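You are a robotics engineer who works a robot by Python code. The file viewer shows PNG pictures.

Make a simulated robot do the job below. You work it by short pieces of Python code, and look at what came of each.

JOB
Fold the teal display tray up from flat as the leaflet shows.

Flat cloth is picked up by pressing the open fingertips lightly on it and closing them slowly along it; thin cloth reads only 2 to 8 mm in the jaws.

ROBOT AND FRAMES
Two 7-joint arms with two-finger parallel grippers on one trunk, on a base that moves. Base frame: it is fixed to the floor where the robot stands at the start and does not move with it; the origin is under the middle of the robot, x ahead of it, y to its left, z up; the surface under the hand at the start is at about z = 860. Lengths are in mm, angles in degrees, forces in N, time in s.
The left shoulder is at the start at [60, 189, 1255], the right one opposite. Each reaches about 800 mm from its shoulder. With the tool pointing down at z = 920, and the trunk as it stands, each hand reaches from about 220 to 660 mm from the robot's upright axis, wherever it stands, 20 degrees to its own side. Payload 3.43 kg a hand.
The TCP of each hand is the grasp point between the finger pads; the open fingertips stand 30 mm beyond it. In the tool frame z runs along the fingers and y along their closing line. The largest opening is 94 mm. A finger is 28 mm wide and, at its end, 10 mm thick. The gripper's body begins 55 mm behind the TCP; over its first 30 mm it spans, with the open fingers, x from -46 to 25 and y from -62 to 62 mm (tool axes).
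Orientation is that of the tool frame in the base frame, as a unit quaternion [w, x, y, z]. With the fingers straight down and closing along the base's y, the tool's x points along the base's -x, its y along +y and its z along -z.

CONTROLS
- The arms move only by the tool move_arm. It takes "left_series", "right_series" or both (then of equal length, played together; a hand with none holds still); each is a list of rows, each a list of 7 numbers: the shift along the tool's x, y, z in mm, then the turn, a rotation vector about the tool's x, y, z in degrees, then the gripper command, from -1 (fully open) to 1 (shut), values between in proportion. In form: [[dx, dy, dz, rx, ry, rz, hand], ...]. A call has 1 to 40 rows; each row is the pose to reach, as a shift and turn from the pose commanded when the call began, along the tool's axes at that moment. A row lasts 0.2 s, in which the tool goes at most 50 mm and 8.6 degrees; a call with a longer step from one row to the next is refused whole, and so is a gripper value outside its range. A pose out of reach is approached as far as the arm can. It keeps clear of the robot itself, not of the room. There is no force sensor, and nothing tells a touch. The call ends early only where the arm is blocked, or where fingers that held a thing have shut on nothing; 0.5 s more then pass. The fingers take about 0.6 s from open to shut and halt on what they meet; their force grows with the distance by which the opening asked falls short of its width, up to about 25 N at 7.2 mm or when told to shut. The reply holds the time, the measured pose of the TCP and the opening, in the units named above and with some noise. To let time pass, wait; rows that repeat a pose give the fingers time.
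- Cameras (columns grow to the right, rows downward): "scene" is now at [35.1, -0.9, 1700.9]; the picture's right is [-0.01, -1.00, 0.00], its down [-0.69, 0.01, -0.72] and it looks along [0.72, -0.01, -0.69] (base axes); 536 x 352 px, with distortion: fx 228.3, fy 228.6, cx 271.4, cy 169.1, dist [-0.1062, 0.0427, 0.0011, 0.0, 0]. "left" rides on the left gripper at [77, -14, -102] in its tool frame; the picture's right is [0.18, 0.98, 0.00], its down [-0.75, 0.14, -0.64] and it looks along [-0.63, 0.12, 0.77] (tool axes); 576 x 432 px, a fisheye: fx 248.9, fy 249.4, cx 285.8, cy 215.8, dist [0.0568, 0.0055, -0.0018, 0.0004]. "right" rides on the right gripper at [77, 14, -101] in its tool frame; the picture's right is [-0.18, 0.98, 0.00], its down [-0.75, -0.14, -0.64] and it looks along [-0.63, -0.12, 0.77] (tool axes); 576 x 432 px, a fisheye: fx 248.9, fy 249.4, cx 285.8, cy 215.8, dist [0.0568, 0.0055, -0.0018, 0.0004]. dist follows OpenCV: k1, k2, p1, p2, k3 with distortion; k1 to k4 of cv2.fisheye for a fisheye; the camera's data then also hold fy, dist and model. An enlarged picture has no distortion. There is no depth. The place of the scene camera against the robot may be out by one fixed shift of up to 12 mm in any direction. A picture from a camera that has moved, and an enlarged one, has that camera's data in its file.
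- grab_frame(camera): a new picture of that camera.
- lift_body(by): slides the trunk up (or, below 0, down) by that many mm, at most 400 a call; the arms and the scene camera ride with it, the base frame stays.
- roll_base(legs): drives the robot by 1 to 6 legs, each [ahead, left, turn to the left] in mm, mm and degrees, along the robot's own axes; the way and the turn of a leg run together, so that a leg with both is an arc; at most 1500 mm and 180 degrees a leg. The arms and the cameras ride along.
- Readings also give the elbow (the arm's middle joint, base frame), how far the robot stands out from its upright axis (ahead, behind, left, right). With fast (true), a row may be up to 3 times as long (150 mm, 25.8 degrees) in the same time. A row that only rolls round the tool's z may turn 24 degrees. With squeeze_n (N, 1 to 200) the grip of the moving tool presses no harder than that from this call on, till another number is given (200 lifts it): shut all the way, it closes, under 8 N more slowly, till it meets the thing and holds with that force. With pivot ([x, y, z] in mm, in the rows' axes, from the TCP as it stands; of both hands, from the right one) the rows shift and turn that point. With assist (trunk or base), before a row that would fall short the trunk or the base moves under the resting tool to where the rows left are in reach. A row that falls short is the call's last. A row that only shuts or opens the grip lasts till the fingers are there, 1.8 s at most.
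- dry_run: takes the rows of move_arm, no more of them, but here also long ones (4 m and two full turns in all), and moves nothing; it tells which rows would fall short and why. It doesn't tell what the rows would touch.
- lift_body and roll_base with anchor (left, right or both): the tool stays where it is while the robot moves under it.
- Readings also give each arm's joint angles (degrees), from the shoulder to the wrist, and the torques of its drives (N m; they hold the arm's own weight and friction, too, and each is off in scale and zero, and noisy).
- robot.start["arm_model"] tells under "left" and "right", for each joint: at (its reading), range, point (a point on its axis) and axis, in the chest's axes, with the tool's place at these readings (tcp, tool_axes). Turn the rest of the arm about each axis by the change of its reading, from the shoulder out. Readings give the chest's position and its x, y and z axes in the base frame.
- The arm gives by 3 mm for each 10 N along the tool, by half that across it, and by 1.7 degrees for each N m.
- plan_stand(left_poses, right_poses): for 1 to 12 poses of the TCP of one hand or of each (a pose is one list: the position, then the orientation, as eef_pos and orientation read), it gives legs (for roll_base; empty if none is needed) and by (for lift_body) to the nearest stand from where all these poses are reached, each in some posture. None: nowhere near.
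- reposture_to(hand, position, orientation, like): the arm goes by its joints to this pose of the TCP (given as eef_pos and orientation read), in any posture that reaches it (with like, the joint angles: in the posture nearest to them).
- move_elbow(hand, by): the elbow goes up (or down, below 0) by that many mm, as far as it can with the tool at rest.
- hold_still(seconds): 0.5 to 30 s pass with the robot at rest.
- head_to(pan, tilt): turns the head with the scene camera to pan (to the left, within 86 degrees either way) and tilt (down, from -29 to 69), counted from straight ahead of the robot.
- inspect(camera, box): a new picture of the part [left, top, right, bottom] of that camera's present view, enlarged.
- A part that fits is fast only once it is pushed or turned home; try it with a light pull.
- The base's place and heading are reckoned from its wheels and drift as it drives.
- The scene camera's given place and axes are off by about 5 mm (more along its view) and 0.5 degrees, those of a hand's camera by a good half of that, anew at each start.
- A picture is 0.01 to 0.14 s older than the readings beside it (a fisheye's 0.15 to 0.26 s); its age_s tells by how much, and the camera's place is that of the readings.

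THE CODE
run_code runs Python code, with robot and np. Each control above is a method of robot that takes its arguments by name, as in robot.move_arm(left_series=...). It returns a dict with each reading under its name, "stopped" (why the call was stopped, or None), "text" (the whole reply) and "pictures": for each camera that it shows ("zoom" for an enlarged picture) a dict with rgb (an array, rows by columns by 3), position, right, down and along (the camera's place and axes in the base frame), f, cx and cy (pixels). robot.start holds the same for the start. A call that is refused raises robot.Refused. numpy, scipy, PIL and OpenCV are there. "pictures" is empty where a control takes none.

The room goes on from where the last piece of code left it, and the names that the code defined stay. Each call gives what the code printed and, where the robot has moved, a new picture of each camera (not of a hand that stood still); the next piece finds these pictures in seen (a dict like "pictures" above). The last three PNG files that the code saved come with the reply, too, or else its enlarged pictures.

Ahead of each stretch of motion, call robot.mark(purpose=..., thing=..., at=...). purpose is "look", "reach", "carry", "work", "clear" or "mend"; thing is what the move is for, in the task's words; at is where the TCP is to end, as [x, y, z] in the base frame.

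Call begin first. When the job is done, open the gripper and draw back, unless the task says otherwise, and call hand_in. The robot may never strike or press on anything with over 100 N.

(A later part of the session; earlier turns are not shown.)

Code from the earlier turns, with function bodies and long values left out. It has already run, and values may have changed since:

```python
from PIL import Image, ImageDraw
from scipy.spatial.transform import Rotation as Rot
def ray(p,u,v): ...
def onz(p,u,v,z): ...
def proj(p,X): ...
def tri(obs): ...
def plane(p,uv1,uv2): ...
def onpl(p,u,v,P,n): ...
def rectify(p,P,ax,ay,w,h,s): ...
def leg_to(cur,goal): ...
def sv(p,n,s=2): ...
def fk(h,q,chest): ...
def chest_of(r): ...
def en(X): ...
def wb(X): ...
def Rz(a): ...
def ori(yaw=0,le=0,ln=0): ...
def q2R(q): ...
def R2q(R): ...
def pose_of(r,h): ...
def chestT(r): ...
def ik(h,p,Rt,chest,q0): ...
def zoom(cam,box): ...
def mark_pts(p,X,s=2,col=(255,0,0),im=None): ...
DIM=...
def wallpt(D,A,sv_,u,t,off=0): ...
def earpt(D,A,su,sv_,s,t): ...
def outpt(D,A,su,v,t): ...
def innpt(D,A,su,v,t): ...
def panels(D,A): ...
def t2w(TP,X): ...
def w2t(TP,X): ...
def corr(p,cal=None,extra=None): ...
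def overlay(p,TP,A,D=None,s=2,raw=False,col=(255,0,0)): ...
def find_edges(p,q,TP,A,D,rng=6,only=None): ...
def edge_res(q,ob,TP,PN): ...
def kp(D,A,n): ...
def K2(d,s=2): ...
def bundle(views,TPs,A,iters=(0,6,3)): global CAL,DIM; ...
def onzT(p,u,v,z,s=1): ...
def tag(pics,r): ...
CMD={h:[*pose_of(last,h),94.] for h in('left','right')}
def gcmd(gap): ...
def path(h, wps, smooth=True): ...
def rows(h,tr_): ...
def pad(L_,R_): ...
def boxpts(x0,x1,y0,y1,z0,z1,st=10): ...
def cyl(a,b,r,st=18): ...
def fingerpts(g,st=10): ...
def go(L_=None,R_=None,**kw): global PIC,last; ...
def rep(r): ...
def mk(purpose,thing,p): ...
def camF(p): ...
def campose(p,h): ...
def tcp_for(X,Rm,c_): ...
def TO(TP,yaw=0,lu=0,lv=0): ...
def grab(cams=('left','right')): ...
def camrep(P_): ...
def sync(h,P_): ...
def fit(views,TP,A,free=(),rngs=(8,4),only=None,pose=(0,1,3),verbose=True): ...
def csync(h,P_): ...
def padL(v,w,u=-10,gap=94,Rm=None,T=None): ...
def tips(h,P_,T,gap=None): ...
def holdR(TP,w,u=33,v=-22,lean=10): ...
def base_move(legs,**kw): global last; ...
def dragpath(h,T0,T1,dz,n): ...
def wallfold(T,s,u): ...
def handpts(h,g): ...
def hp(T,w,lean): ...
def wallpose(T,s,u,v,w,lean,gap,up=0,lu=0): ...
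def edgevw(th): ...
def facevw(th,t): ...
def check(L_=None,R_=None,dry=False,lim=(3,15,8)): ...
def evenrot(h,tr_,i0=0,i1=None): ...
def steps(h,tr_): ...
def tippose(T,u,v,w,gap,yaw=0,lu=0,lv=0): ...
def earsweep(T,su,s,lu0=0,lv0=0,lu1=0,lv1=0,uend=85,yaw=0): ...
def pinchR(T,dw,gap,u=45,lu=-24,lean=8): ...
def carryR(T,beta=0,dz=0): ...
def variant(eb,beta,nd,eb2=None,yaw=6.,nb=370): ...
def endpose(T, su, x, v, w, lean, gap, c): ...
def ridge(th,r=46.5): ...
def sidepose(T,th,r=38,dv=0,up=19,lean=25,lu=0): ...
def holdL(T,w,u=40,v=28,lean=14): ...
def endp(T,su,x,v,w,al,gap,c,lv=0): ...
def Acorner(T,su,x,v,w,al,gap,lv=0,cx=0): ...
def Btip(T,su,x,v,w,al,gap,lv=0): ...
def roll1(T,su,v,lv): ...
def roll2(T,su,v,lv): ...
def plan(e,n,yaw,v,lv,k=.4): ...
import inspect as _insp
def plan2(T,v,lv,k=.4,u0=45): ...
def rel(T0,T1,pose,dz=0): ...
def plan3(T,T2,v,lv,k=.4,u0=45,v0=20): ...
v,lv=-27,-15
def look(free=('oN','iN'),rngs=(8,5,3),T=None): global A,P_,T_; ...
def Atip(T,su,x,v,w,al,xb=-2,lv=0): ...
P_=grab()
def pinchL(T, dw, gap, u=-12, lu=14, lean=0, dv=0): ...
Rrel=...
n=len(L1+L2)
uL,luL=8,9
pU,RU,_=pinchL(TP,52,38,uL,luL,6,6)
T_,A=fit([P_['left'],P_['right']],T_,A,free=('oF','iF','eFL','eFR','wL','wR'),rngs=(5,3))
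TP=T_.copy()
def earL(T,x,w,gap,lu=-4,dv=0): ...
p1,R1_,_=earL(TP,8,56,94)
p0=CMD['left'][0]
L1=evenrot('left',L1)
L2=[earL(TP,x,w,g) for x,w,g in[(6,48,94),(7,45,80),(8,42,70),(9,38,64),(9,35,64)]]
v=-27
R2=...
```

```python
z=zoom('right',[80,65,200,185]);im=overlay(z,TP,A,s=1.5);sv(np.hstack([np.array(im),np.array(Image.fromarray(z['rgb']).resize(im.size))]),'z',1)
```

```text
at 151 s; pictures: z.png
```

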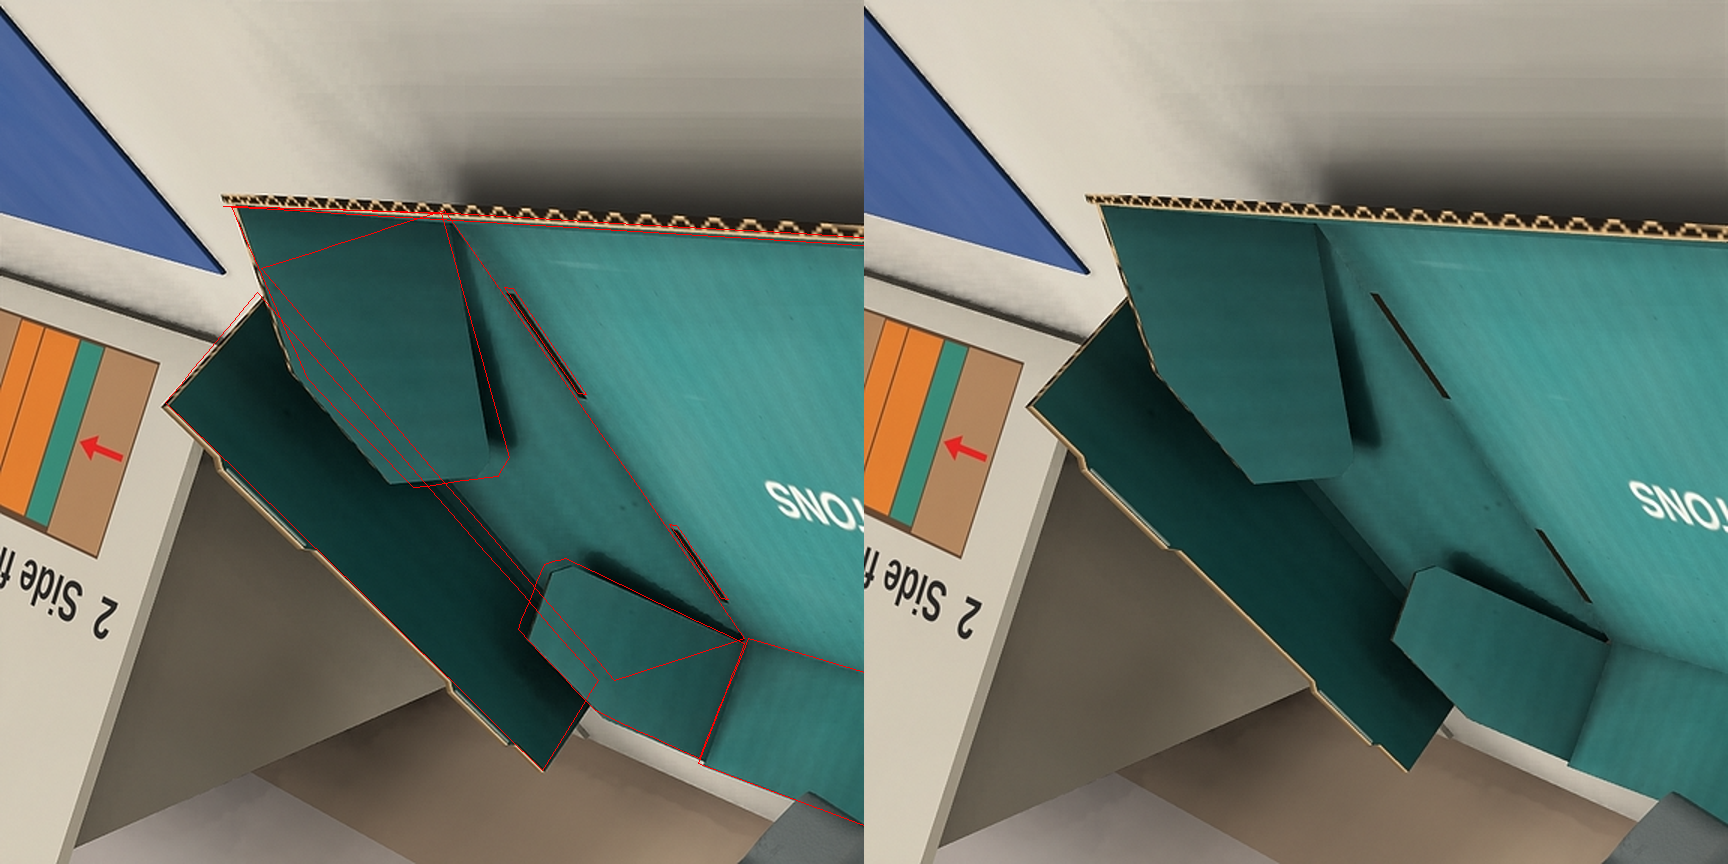

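```python
z['kp']=K2({'earFR':(1254-864,483),'earbFR':(1343-864,476),'earcFR':(1155-864,372),'earFL':(1392-864,639),'earbFL':(1415-864,571),'earcFL':(1468-864,718),'wallFR':(1087-864,198),'wallFL':(1568-864,766),'slotFR':(1412-864,346),'slotFL':(1564-864,566)},1.5)
T_,A=fit([z,P_['left']],TP,A,free=('eFL','eFR','wL','wR'),rngs=(3,))
for n_ in['earcFL','earcFR','earbFL','earbFR','flapFL','outFL']: print(n_,kp(DIM,A,n_))
p1,R1_,_=earL(TP,10,57,94)
L1=path('left',[(3,p0+(p1-p0)*[.5,.7,0]+[0,0,8],None,80),(3,p1,R1_,94)]);L1=evenrot('left',L1)
if check(L1,dry=True,lim=(0,15,8)):
    mk('reach','far ears of the tray',L1[-1][0])
    go(L1)
    look(free=('oF','iF','eFL','eFR','wL','wR'),rngs=(5,3))
```

```text
fit [556.4 384.2 860.8   6.5] {'eFL': 75.5, 'eFR': 79.7, 'wL': 63.8, 'wR': 63.1} n 96 med 0.79
earcFL [106.3  51.4  49.1]
earcFR [104.  -51.6  49.4]
earbFL [112.5  14.9  29.3]
earbFR [108.5 -14.5  30.3]
flapFL [111.1  55.4  71.7]
outFL [132.   61.6  30.8]
6 rows {'hands': (1, 4, (353, 376, 1384)), 'leaf': (71, 0), 'wall': (42, 0), 'ik': (0.0, 5), 'dq': (5, 0)} {'left': array([-8.7, 86.7,  4.8, 50.3, -1.9, 34.2, 16.2]), 'right': array([-46.2,  77.6,   9.3, 112. ,   9.4, -53.6, -62.2])}
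every row is in reach
t 153.1 stopped None chest [  67.6  277.5 1373.7]
  left [642.9 392.9 946.6] err [-1.2 -0.5 -1.1] [ 0.1 -0.   0.3] gap 94.1 q [-8.9 86.   5.6 50.8 -2.  33.6 16.7] tq [-0.09, -15.64, -8.66, -3.03, -0.01, -0.2, -0.02]
  right [405.5 343.3 944.9] err [ 0.9  1.4 -2.1] [ 0.1 -0.2  0.1] gap 24.3 q [-46.5  78.1   9.4 111.6   9.8 -54.2 -62. ] tq [-0.02, -13.7, -5.39, 0.07, 0.04, -0.66, 0.06]
 cam left [642.1 391.5 947.9] err [-2.  -2.   0.1] [0.  0.1 0.3]
 cam right [405.5 342.2 944. ] err [ 1.   0.2 -3. ] [ 0.1 -0.3 -0. ]
fit [557.4 384.  860.8   6.2] {'oF': 43.2, 'iF': 76.5, 'eFL': 88.4, 'eFR': 87.8, 'wL': 64.5, 'wR': 64.8} n 78 med 0.7
[[ 72.7  45.3  56.2]
 [100.7  45.5  58.1]
 [ 73.4 -48.8  56.1]
 [101.3 -48.6  58. ]]
[[-148.3  -30.9   49.1]
 [-152.2   -3.9   55.3]
 [-127.7  -30.9   62.1]
 [-131.7   -3.9   68.3]]
at 153 s; pictures: scene, left, l.png, r.png
```

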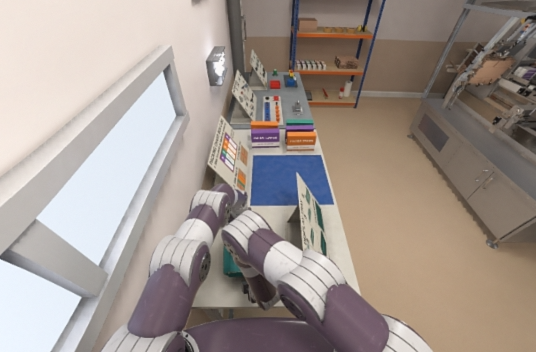

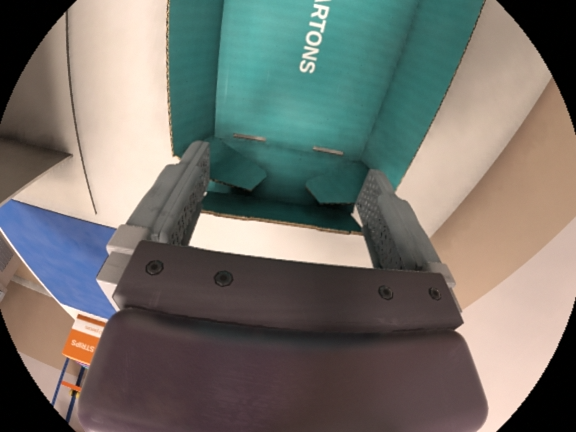

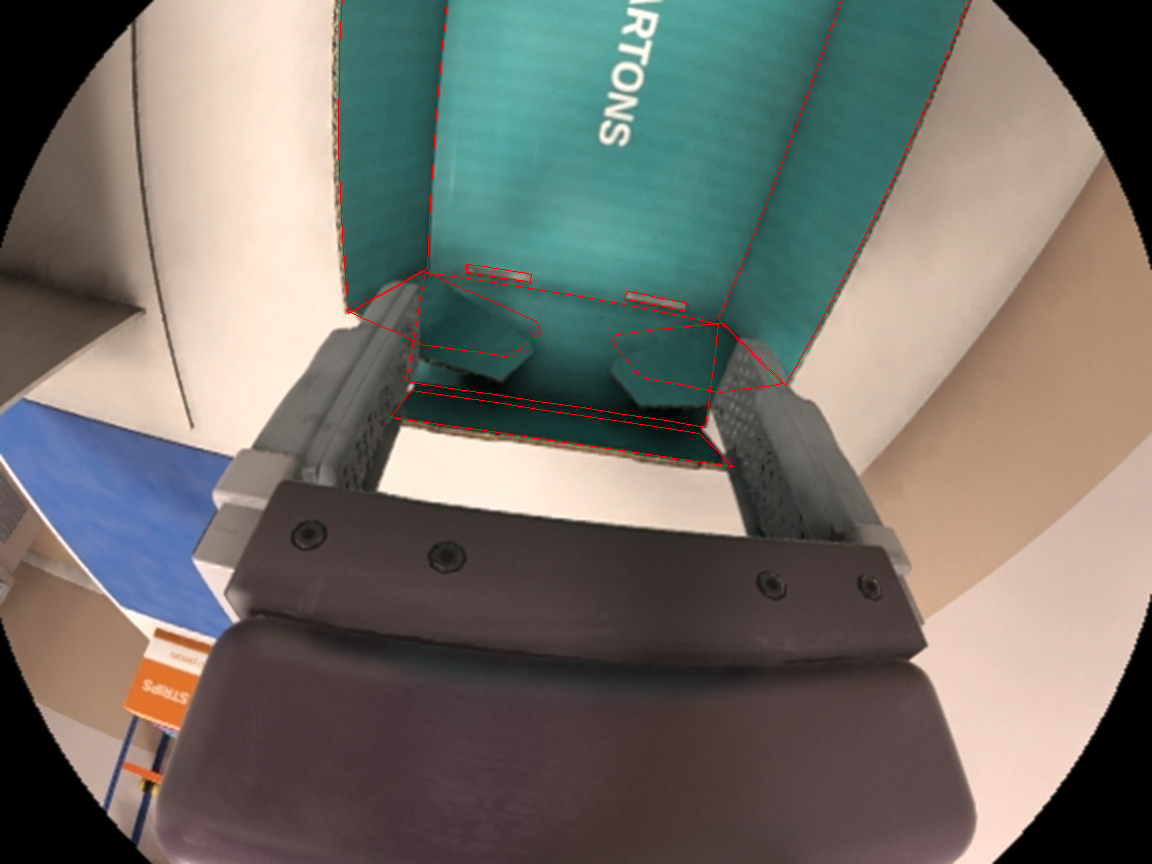

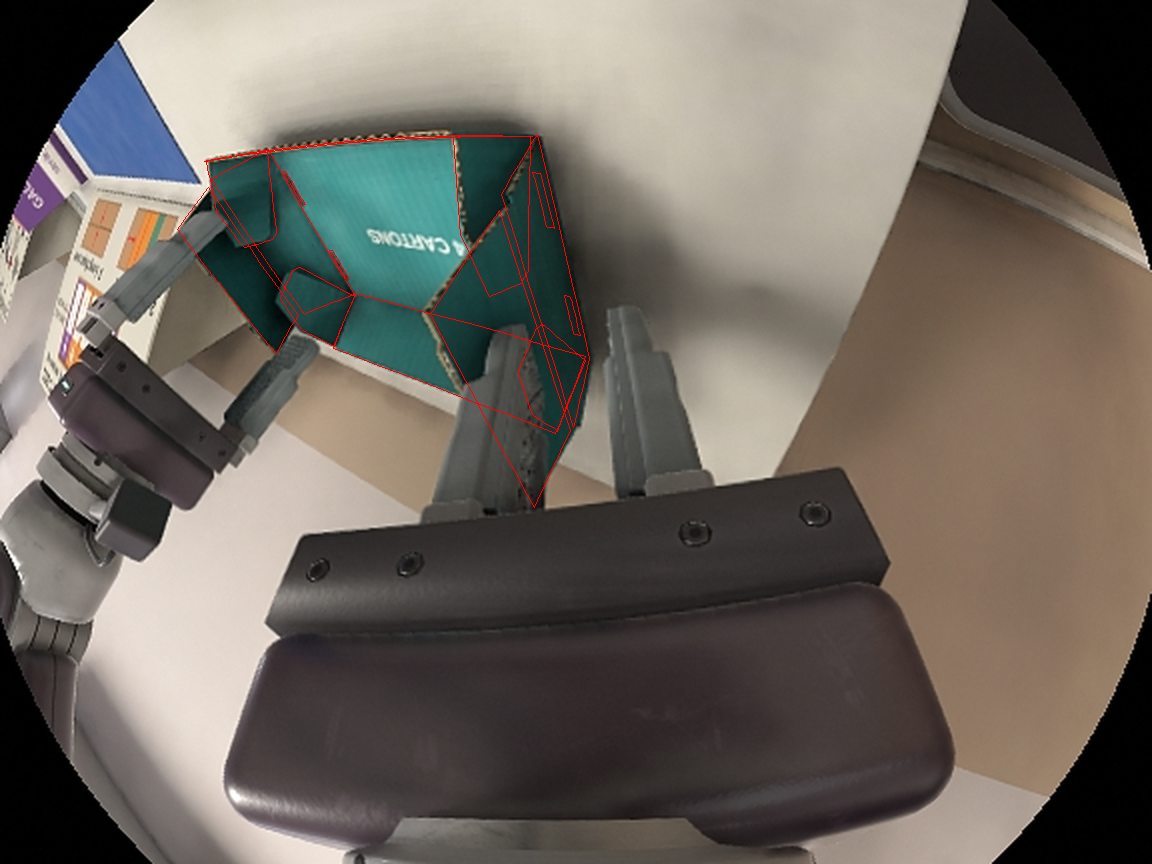

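```python
TP=T_.copy();A.update(eFL=75,eFR=76)
L2=[earL(TP,x,w,g,-7,1.6) for x,w,g in[(1,54,94),(0.2,50,94),(0.2,47.5,94),(0.5,45,84),(1,42.5,75),(2,39.5,68),(3,37,63),(3.5,34.5,63)]]
if check(L2,dry=True,lim=(0,15,8)):
    mk('work','long walls of the tray',L2[-1][0])
    go(L2)
    A.update(wL=90,wR=90,eFL=85,eFR=85)
    look(free=('wL','wR'),rngs=(8,5,3))
```

```text
8 rows {'hands': (2, 0, (331, 377, 1352)), 'leaf': (71, 0), 'wall': (43, 0), 'ik': (0.0, 7), 'dq': (3, 0)} {'left': array([-8.6, 90.4,  5.1, 47.1, -3.6, 30.6, 17.5]), 'right': array([-46.3,  77.6,   9.3, 112. ,   9.5, -53.6, -62.1])}
every row is in reach
t 154.9 stopped None chest [  63.9  277.2 1375.3]
  left [655.1 394.4 933.7] err [ 5.4 -1.2  8.6] [-0.  -1.2  0. ] gap 60.5 q [-8.7 89.2  5.5 47.8 -4.1 29.7 18.1] tq [-0.83, -4.71, -0.07, 2.25, 0.27, 1.61, 0.05]
  right [404.3 342.7 945.3] err [-0.3  0.8 -1.7] [ 0.2 -0.3  0.1] gap 24.3 q [-46.4  78.3   9.3 111.4   9.6 -54.  -62.1] tq [0.22, -13.72, -5.72, 0.05, 0.01, -0.52, 0.02]
 cam left [655.1 393.5 934.1] err [ 5.4 -2.1  9. ] [ 0.1 -1.3  0.1]
 cam right [405.5 342.3 945.2] err [ 1.   0.4 -1.8] [ 0.1 -0.3  0. ]
fit [559.  382.5 860.8   6.9] {'wL': 74.9, 'wR': 79.7} n 45 med 0.46
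[[ 87.6  29.8  41.5]
 [115.3  29.5  45.6]
 [ 86.9 -30.7  41.5]
 [114.6 -31.   45.6]]
[[-150.   -27.3   50.4]
 [-153.6   -0.2   56.5]
 [-129.5  -27.5   63.3]
 [-133.1   -0.4   69.5]]
at 155 s; pictures: scene, left, l.png, r.png
```

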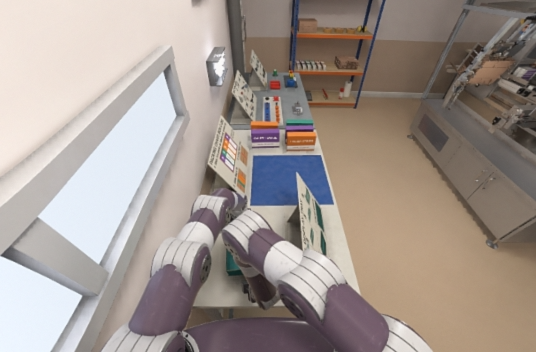

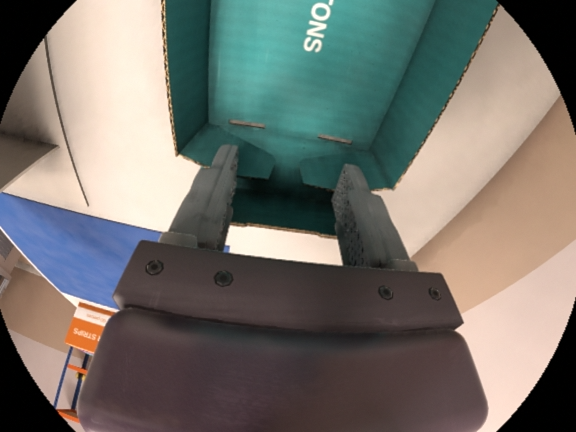

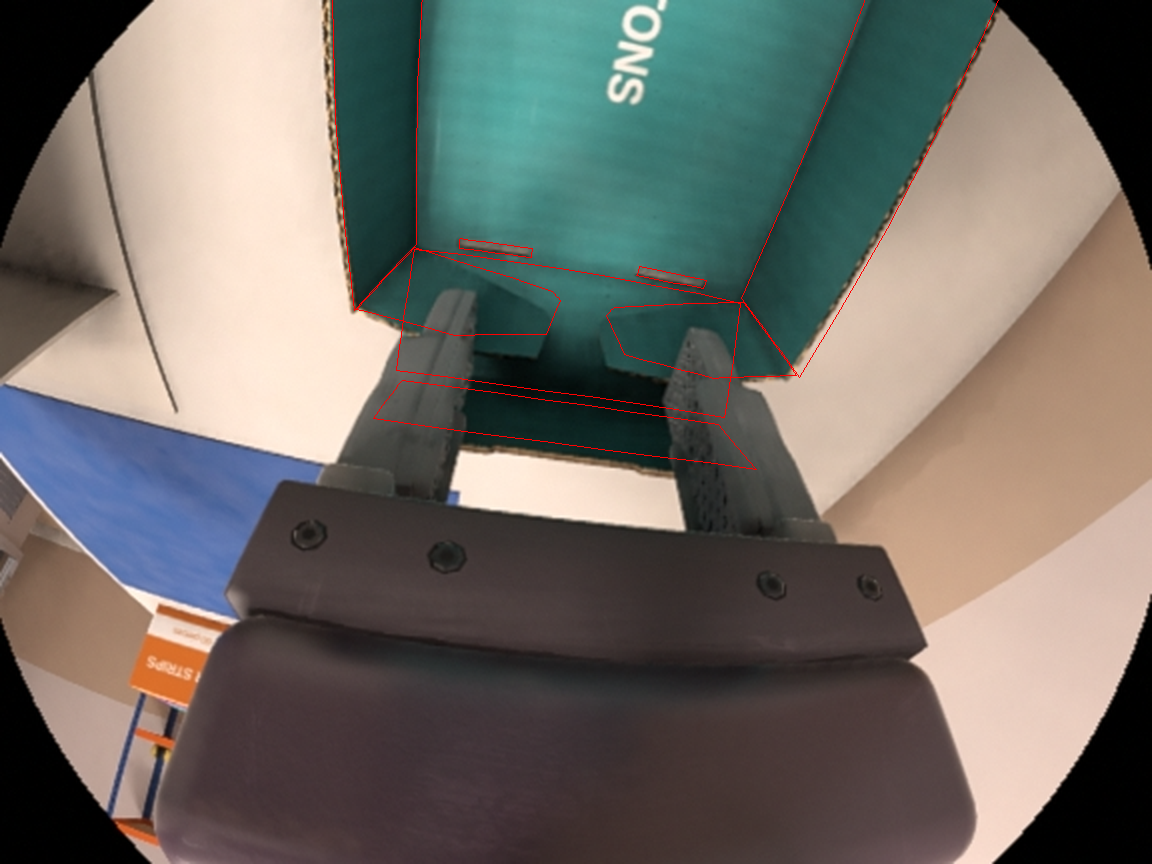

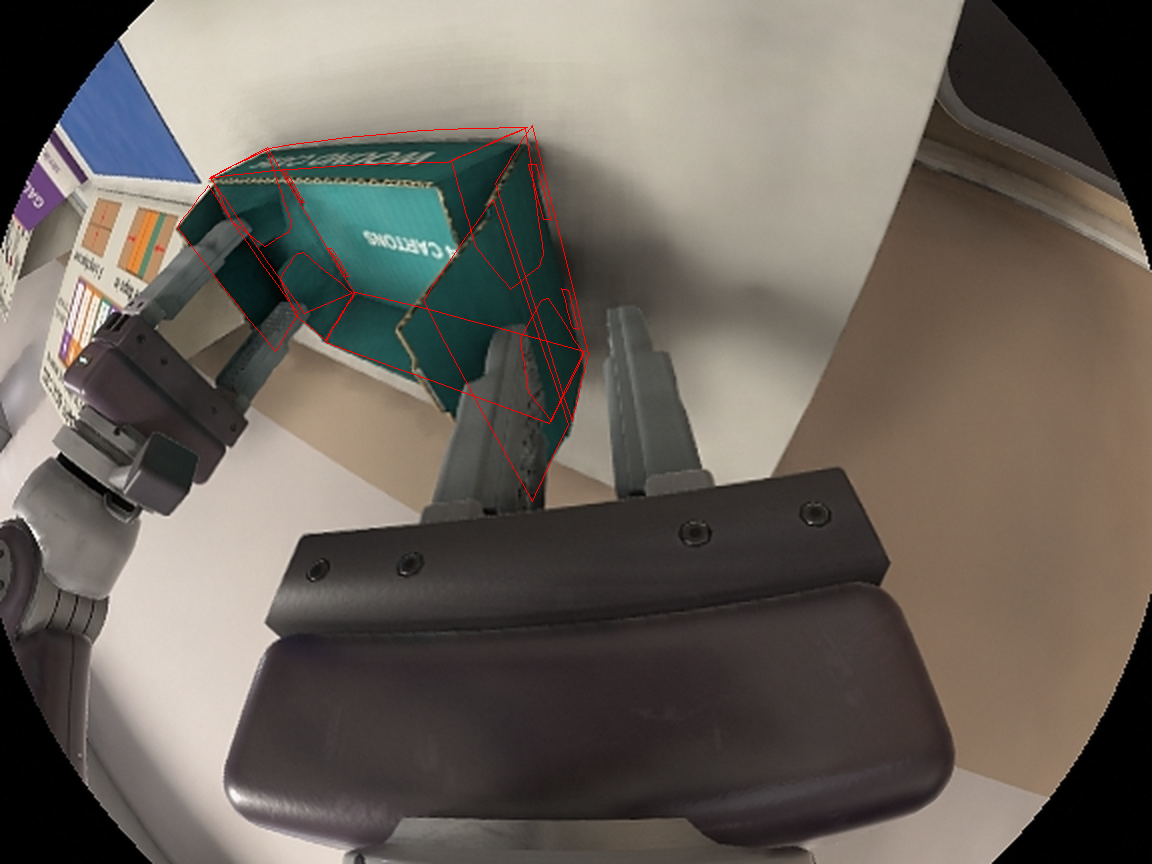

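```python
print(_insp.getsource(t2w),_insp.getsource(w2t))
_t2w0,_w2t0=t2w,w2t
PIV=np.array([100.2,0,0])
def t2w(T,X):
    X=np.array(X,float)
    if len(T)>4 and T[4]: X=(X-PIV)@Rot.from_euler('y',T[4],degrees=True).as_matrix().T+PIV
    return _t2w0(np.array(T)[:4],X)
def w2t(T,X):
    X=_w2t0(np.array(T)[:4],X)
    if len(T)>4 and T[4]: X=(X-PIV)@Rot.from_euler('y',T[4],degrees=True).as_matrix()+PIV
    return X
z=zoom('left',[160,80,410,260]);z2=zoom('right',[80,50,290,230]);sv(z,'z',2);sv(z2,'z2',2)
```

```text
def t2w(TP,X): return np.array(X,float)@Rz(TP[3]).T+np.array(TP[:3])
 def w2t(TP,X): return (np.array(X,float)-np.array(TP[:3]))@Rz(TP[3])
at 155 s; pictures: z.png, z2.png
```

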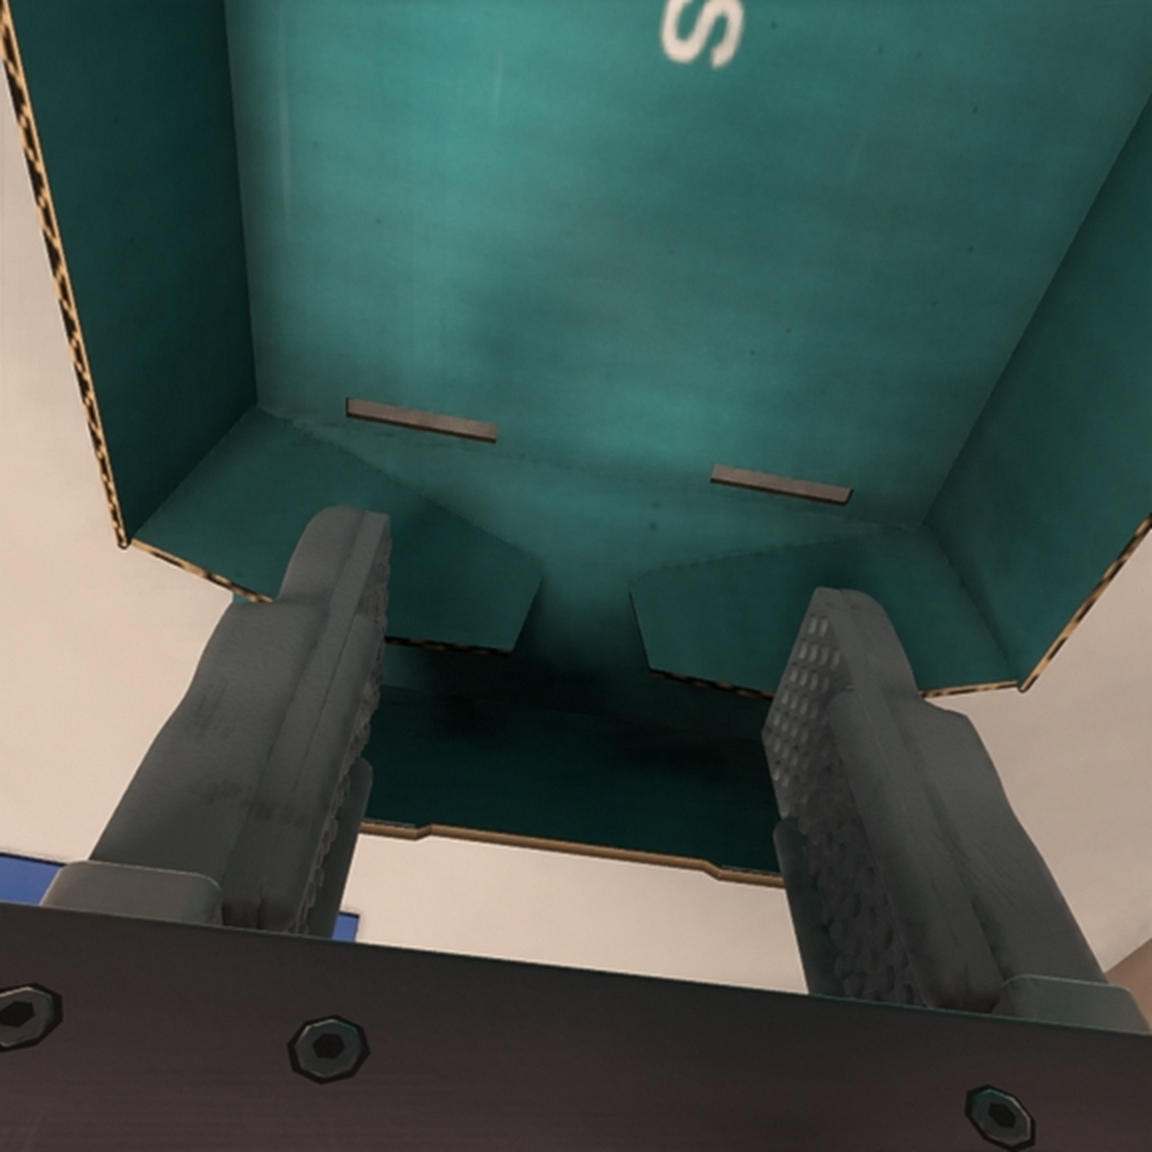

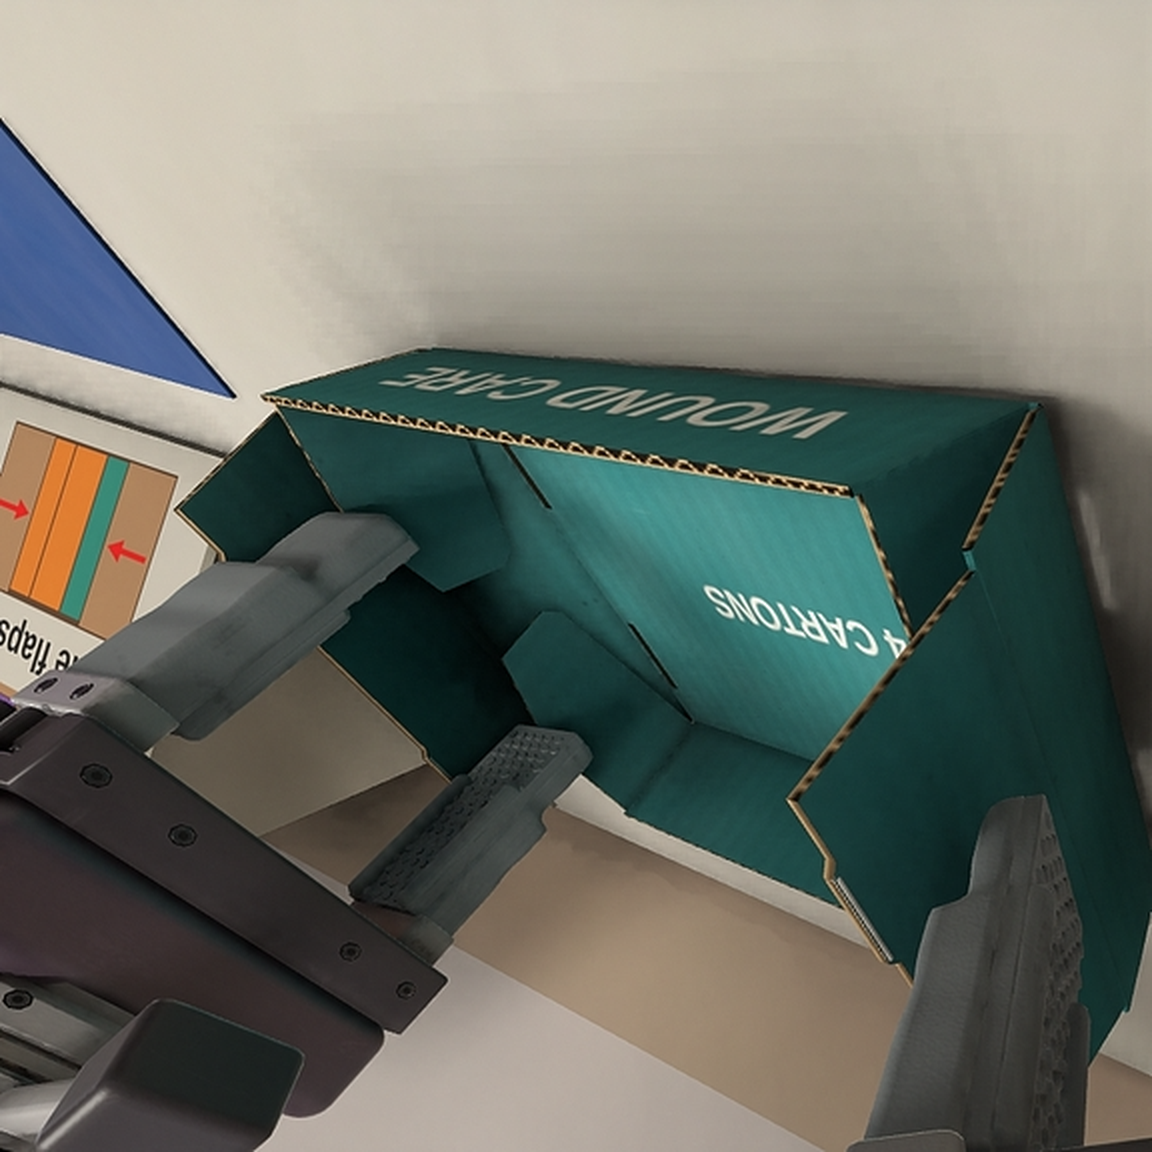

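```python
z['kp']=K2({'wallFL':(123,545),'wallFR':(1025,690),'slotFL':(421,420),'slotFR':(781,484),'earFL':(513,652),'earFR':(650,670),'earbFL':(541,580),'earbFR':(629,594)},2)
z2['kp']=K2({'wallFR':(264,398),'wallNR':(855,493),'flapFR':(178,510),'flapNR':(793,799),'outNR':(968,550),'earFR':(444,591),'earFL':(503,657),'wallFL':(624,815),'slotFL':(654,656),'cutNR':(1030,400),'cutFR':(425,349)},2)
A.update(wL=80,wR=80,eFL=75,eFR=75)
T5,A=fit([z,z2],np.r_[TP,1.],A,free=('wL','wR','eFL','eFR','oN','iN','oF','iF'),rngs=(0,),pose=(0,1,3,4))
T5,A=fit([z,z2,P_['left']],T5,A,free=('wL','wR','eFL','eFR','oN','iN','oF','iF'),rngs=(4,),pose=(0,1,3,4))
for n_ in['earcFL','earcFR','earbFL','earbFR','flapFL','outFL']: print(n_,kp(DIM,A,n_))
print(earpt(DIM,A,1,1,52,2),tips('left',P_,T5))
overlay(z,T5,A).save('l.png');overlay(z2,T5,A).save('r.png')
```

```text
fit [566.3 389.2 860.8   5.9   0.5] {'wL': 97.7, 'wR': 81.0, 'eFL': 72.4, 'eFR': 79.4, 'oN': 68.1, 'iN': 22.2, 'oF': 38.1, 'iF': 77.6} n 50 med 2.45
fit [566.8 389.9 860.8   5.8   0.4] {'wL': 98.2, 'wR': 80.4, 'eFL': 72.6, 'eFR': 80.5, 'oN': 68.2, 'iN': 23.2, 'oF': 36.2, 'iF': 79.3} n 59 med 2.24
earcFL [107.8  25.8  35.2]
earcFR [103.6 -37.3  44.5]
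earbFL [115.2   7.2  -1.7]
earbFR [107.7  -7.5  15.2]
flapFL [118.6  55.4  68.5]
outFL [136.   61.6  26.1]
[114.   11.5  -5.1] [[ 78.3  24.8  41.4]
 [106.   25.   45.6]
 [ 78.8 -35.7  41.4]
 [106.4 -35.5  45.6]]
at 155 s; pictures: l.png, r.png
```

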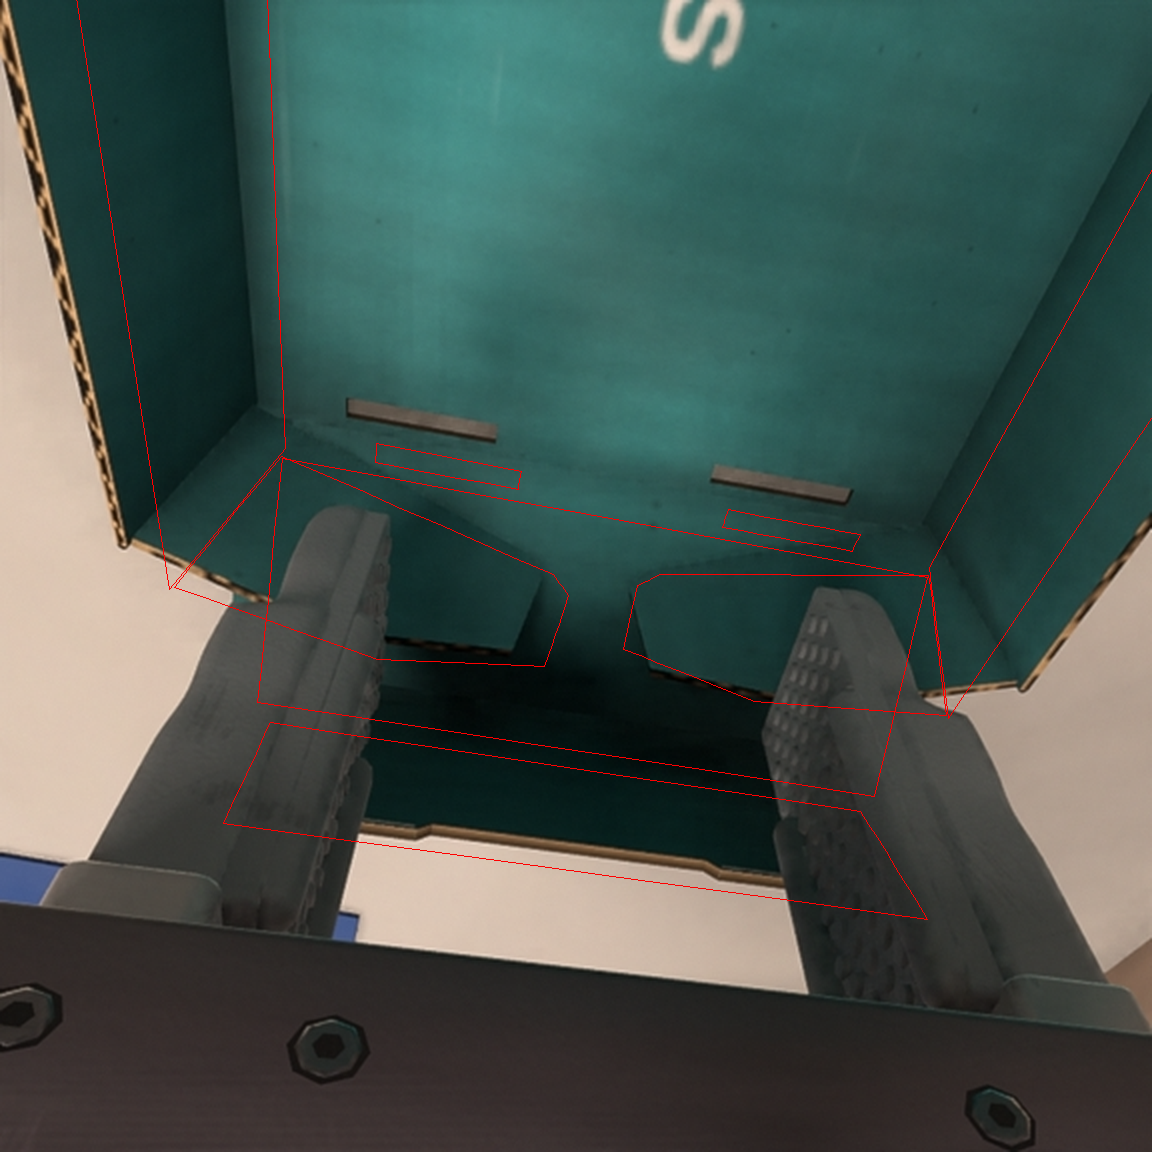

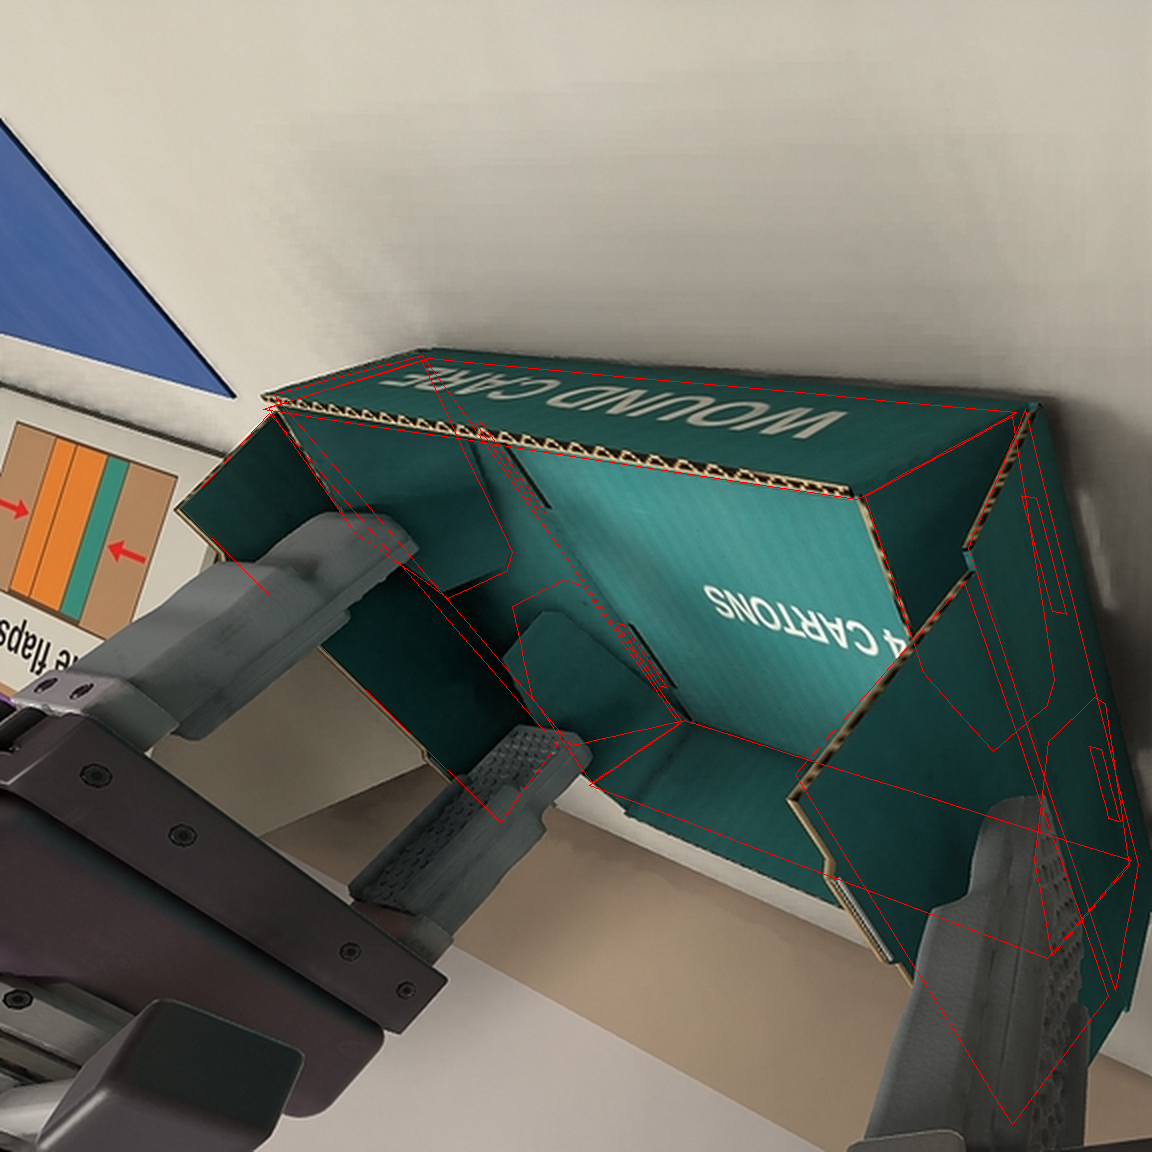

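```python
z['kp']=K2({'wallFR':(123,545),'wallFL':(1025,690),'slotFR':(421,420),'slotFL':(781,484),'earFR':(513,652),'earFL':(650,670),'earbFR':(541,580),'earbFL':(629,594)},2)
A.update(wL=80,wR=80,eFL=75,eFR=75)
T5,A=fit([z,z2],np.r_[TP,1.],A,free=('wL','wR','eFL','eFR','oN','iN','oF','iF'),rngs=(0,),pose=(0,1,3,4))
T5,A=fit([z,z2,P_['left']],T5,A,free=('wL','wR','eFL','eFR','oN','iN','oF','iF'),rngs=(4,),pose=(0,1,3,4))
for n_ in['earcFL','earcFR','earbFL','earbFR','flapFL','outFL']: print(n_,kp(DIM,A,n_))
print(earpt(DIM,A,1,1,52,2),tips('left',P_,T5))
sv(np.hstack([np.array(overlay(z,T5,A,s=1.5)),np.array(overlay(z2,T5,A,s=1.5))]),'z',1)
```

```text
fit [558.5 384.6 860.8   5.9   2.1] {'wL': 80.3, 'wR': 80.2, 'eFL': 74.9, 'eFR': 74.3, 'oN': 69.0, 'iN': 17.5, 'oF': 48.0, 'iF': 73.3} n 50 med 0.75
fit [558.7 384.5 860.8   5.9   2.1] {'wL': 79.3, 'wR': 79.6, 'eFL': 76.7, 'eFR': 75.5, 'oN': 68.8, 'iN': 17.1, 'oF': 49.4, 'iF': 74.5} n 139 med 1.31
earcFL [105.7  38.5  44.8]
earcFR [106.3 -38.4  44.6]
earbFL [111.4   8.5  16. ]
earbFR [112.5  -8.7  15.7]
flapFL [105.5  55.4  73.1]
outFL [129.   61.6  33.6]
[110.5  11.6  11.4] [[ 85.6  29.2  41. ]
 [113.1  29.4  46.1]
 [ 86.  -31.3  41. ]
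 [113.5 -31.1  46.1]]
at 155 s; pictures: z.png
```

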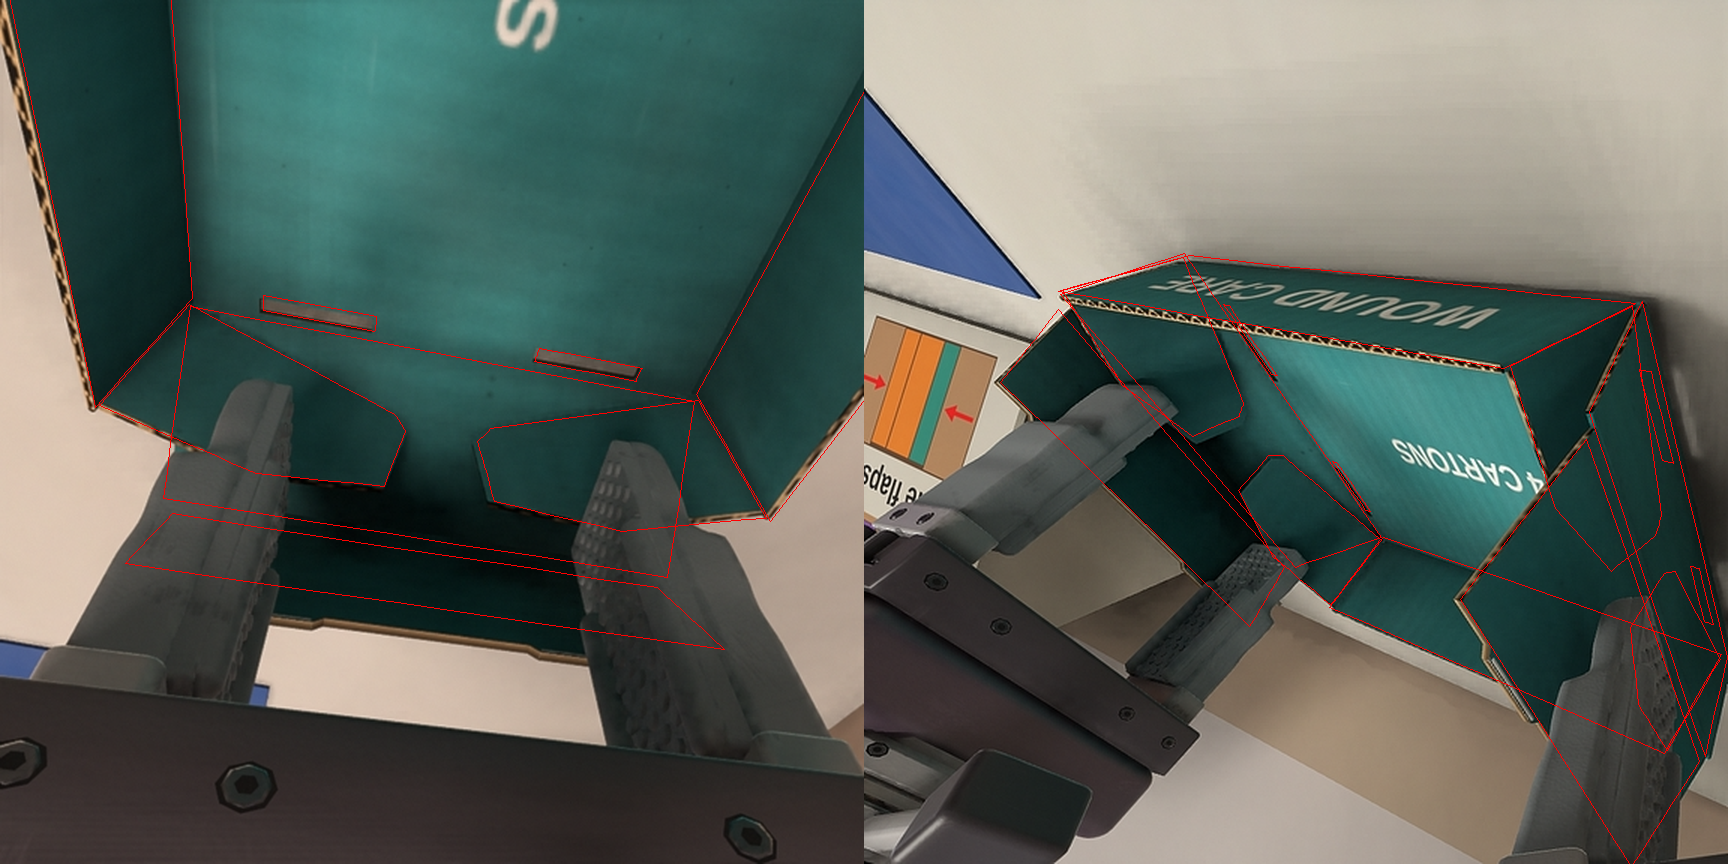

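```python
L2=[earL(TP,x,w,g,lu,1.6) for x,w,g,lu in[(3,43,63,-7),(3,46,86,-7),(3,45,88,-7),(5,42.5,88,-6),(8,40,82,-5),(11,37.5,76,-4),(13,36,70,-3)]]
if check(L2,dry=True,lim=(0,15,8)):
    mk('mend','long walls of the tray',L2[-1][0])
    go(L2)
    A.update(wL=88,wR=88,eFL=88,eFR=88,oF=44,iF=76)
    look(free=('wL','wR','oN','iN'),rngs=(8,5,3))
```

```text
7 rows {'hands': (3, 4, (376, 369, 1323)), 'leaf': (71, 0), 'wall': (43, 6), 'ik': (0.0, 6), 'dq': (2, 6)} {'left': array([-8.4, 93.7,  2.5, 43.1, -1.2, 37.8, 15.2]), 'right': array([-45.8,  78. ,   9. , 111.4,   9.2, -53.1, -62.4])}
every row is in reach
t 156.8 stopped None chest [  63.5  277.2 1375.2]
  left [646.  393.4 936.2] err [ 3.7 -1.4  9.4] [-0.1 -1.1  0.2] gap 68.4 q [-8.5 90.2  4.  46.3 -1.6 35.5 15.8] tq [-0.35, -3.57, 0.05, 1.82, 0.3, 1.3, -0.03]
  right [404.1 342.7 945.5] err [-0.4  0.8 -1.5] [ 0.2 -0.3  0.1] gap 24.3 q [-46.3  78.2   9.3 111.4   9.6 -54.  -62.1] tq [0.2, -13.46, -5.77, 0.1, 0.02, -0.55, 0.04]
 cam left [646.4 394.6 936.2] err [ 4.  -0.2  9.5] [-0.  -1.1  0.2]
 cam right [405.  342.4 945.6] err [ 0.5  0.5 -1.4] [ 0.1 -0.3  0. ]
fit [555.2 384.4 860.8   6.1] {'wL': 75.4, 'wR': 66.3, 'oN': 71.4, 'iN': 16.2} n 56 med 0.59
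[[ 79.7  34.6  44.4]
 [107.6  34.7  46.4]
 [ 80.1 -33.8  44.6]
 [108.  -33.7  46.6]]
[[-146.6  -31.6   50.8]
 [-150.6   -4.6   56.9]
 [-126.1  -31.5   63.8]
 [-130.1   -4.5   69.9]]
at 157 s; pictures: scene, left, l.png, r.png
```

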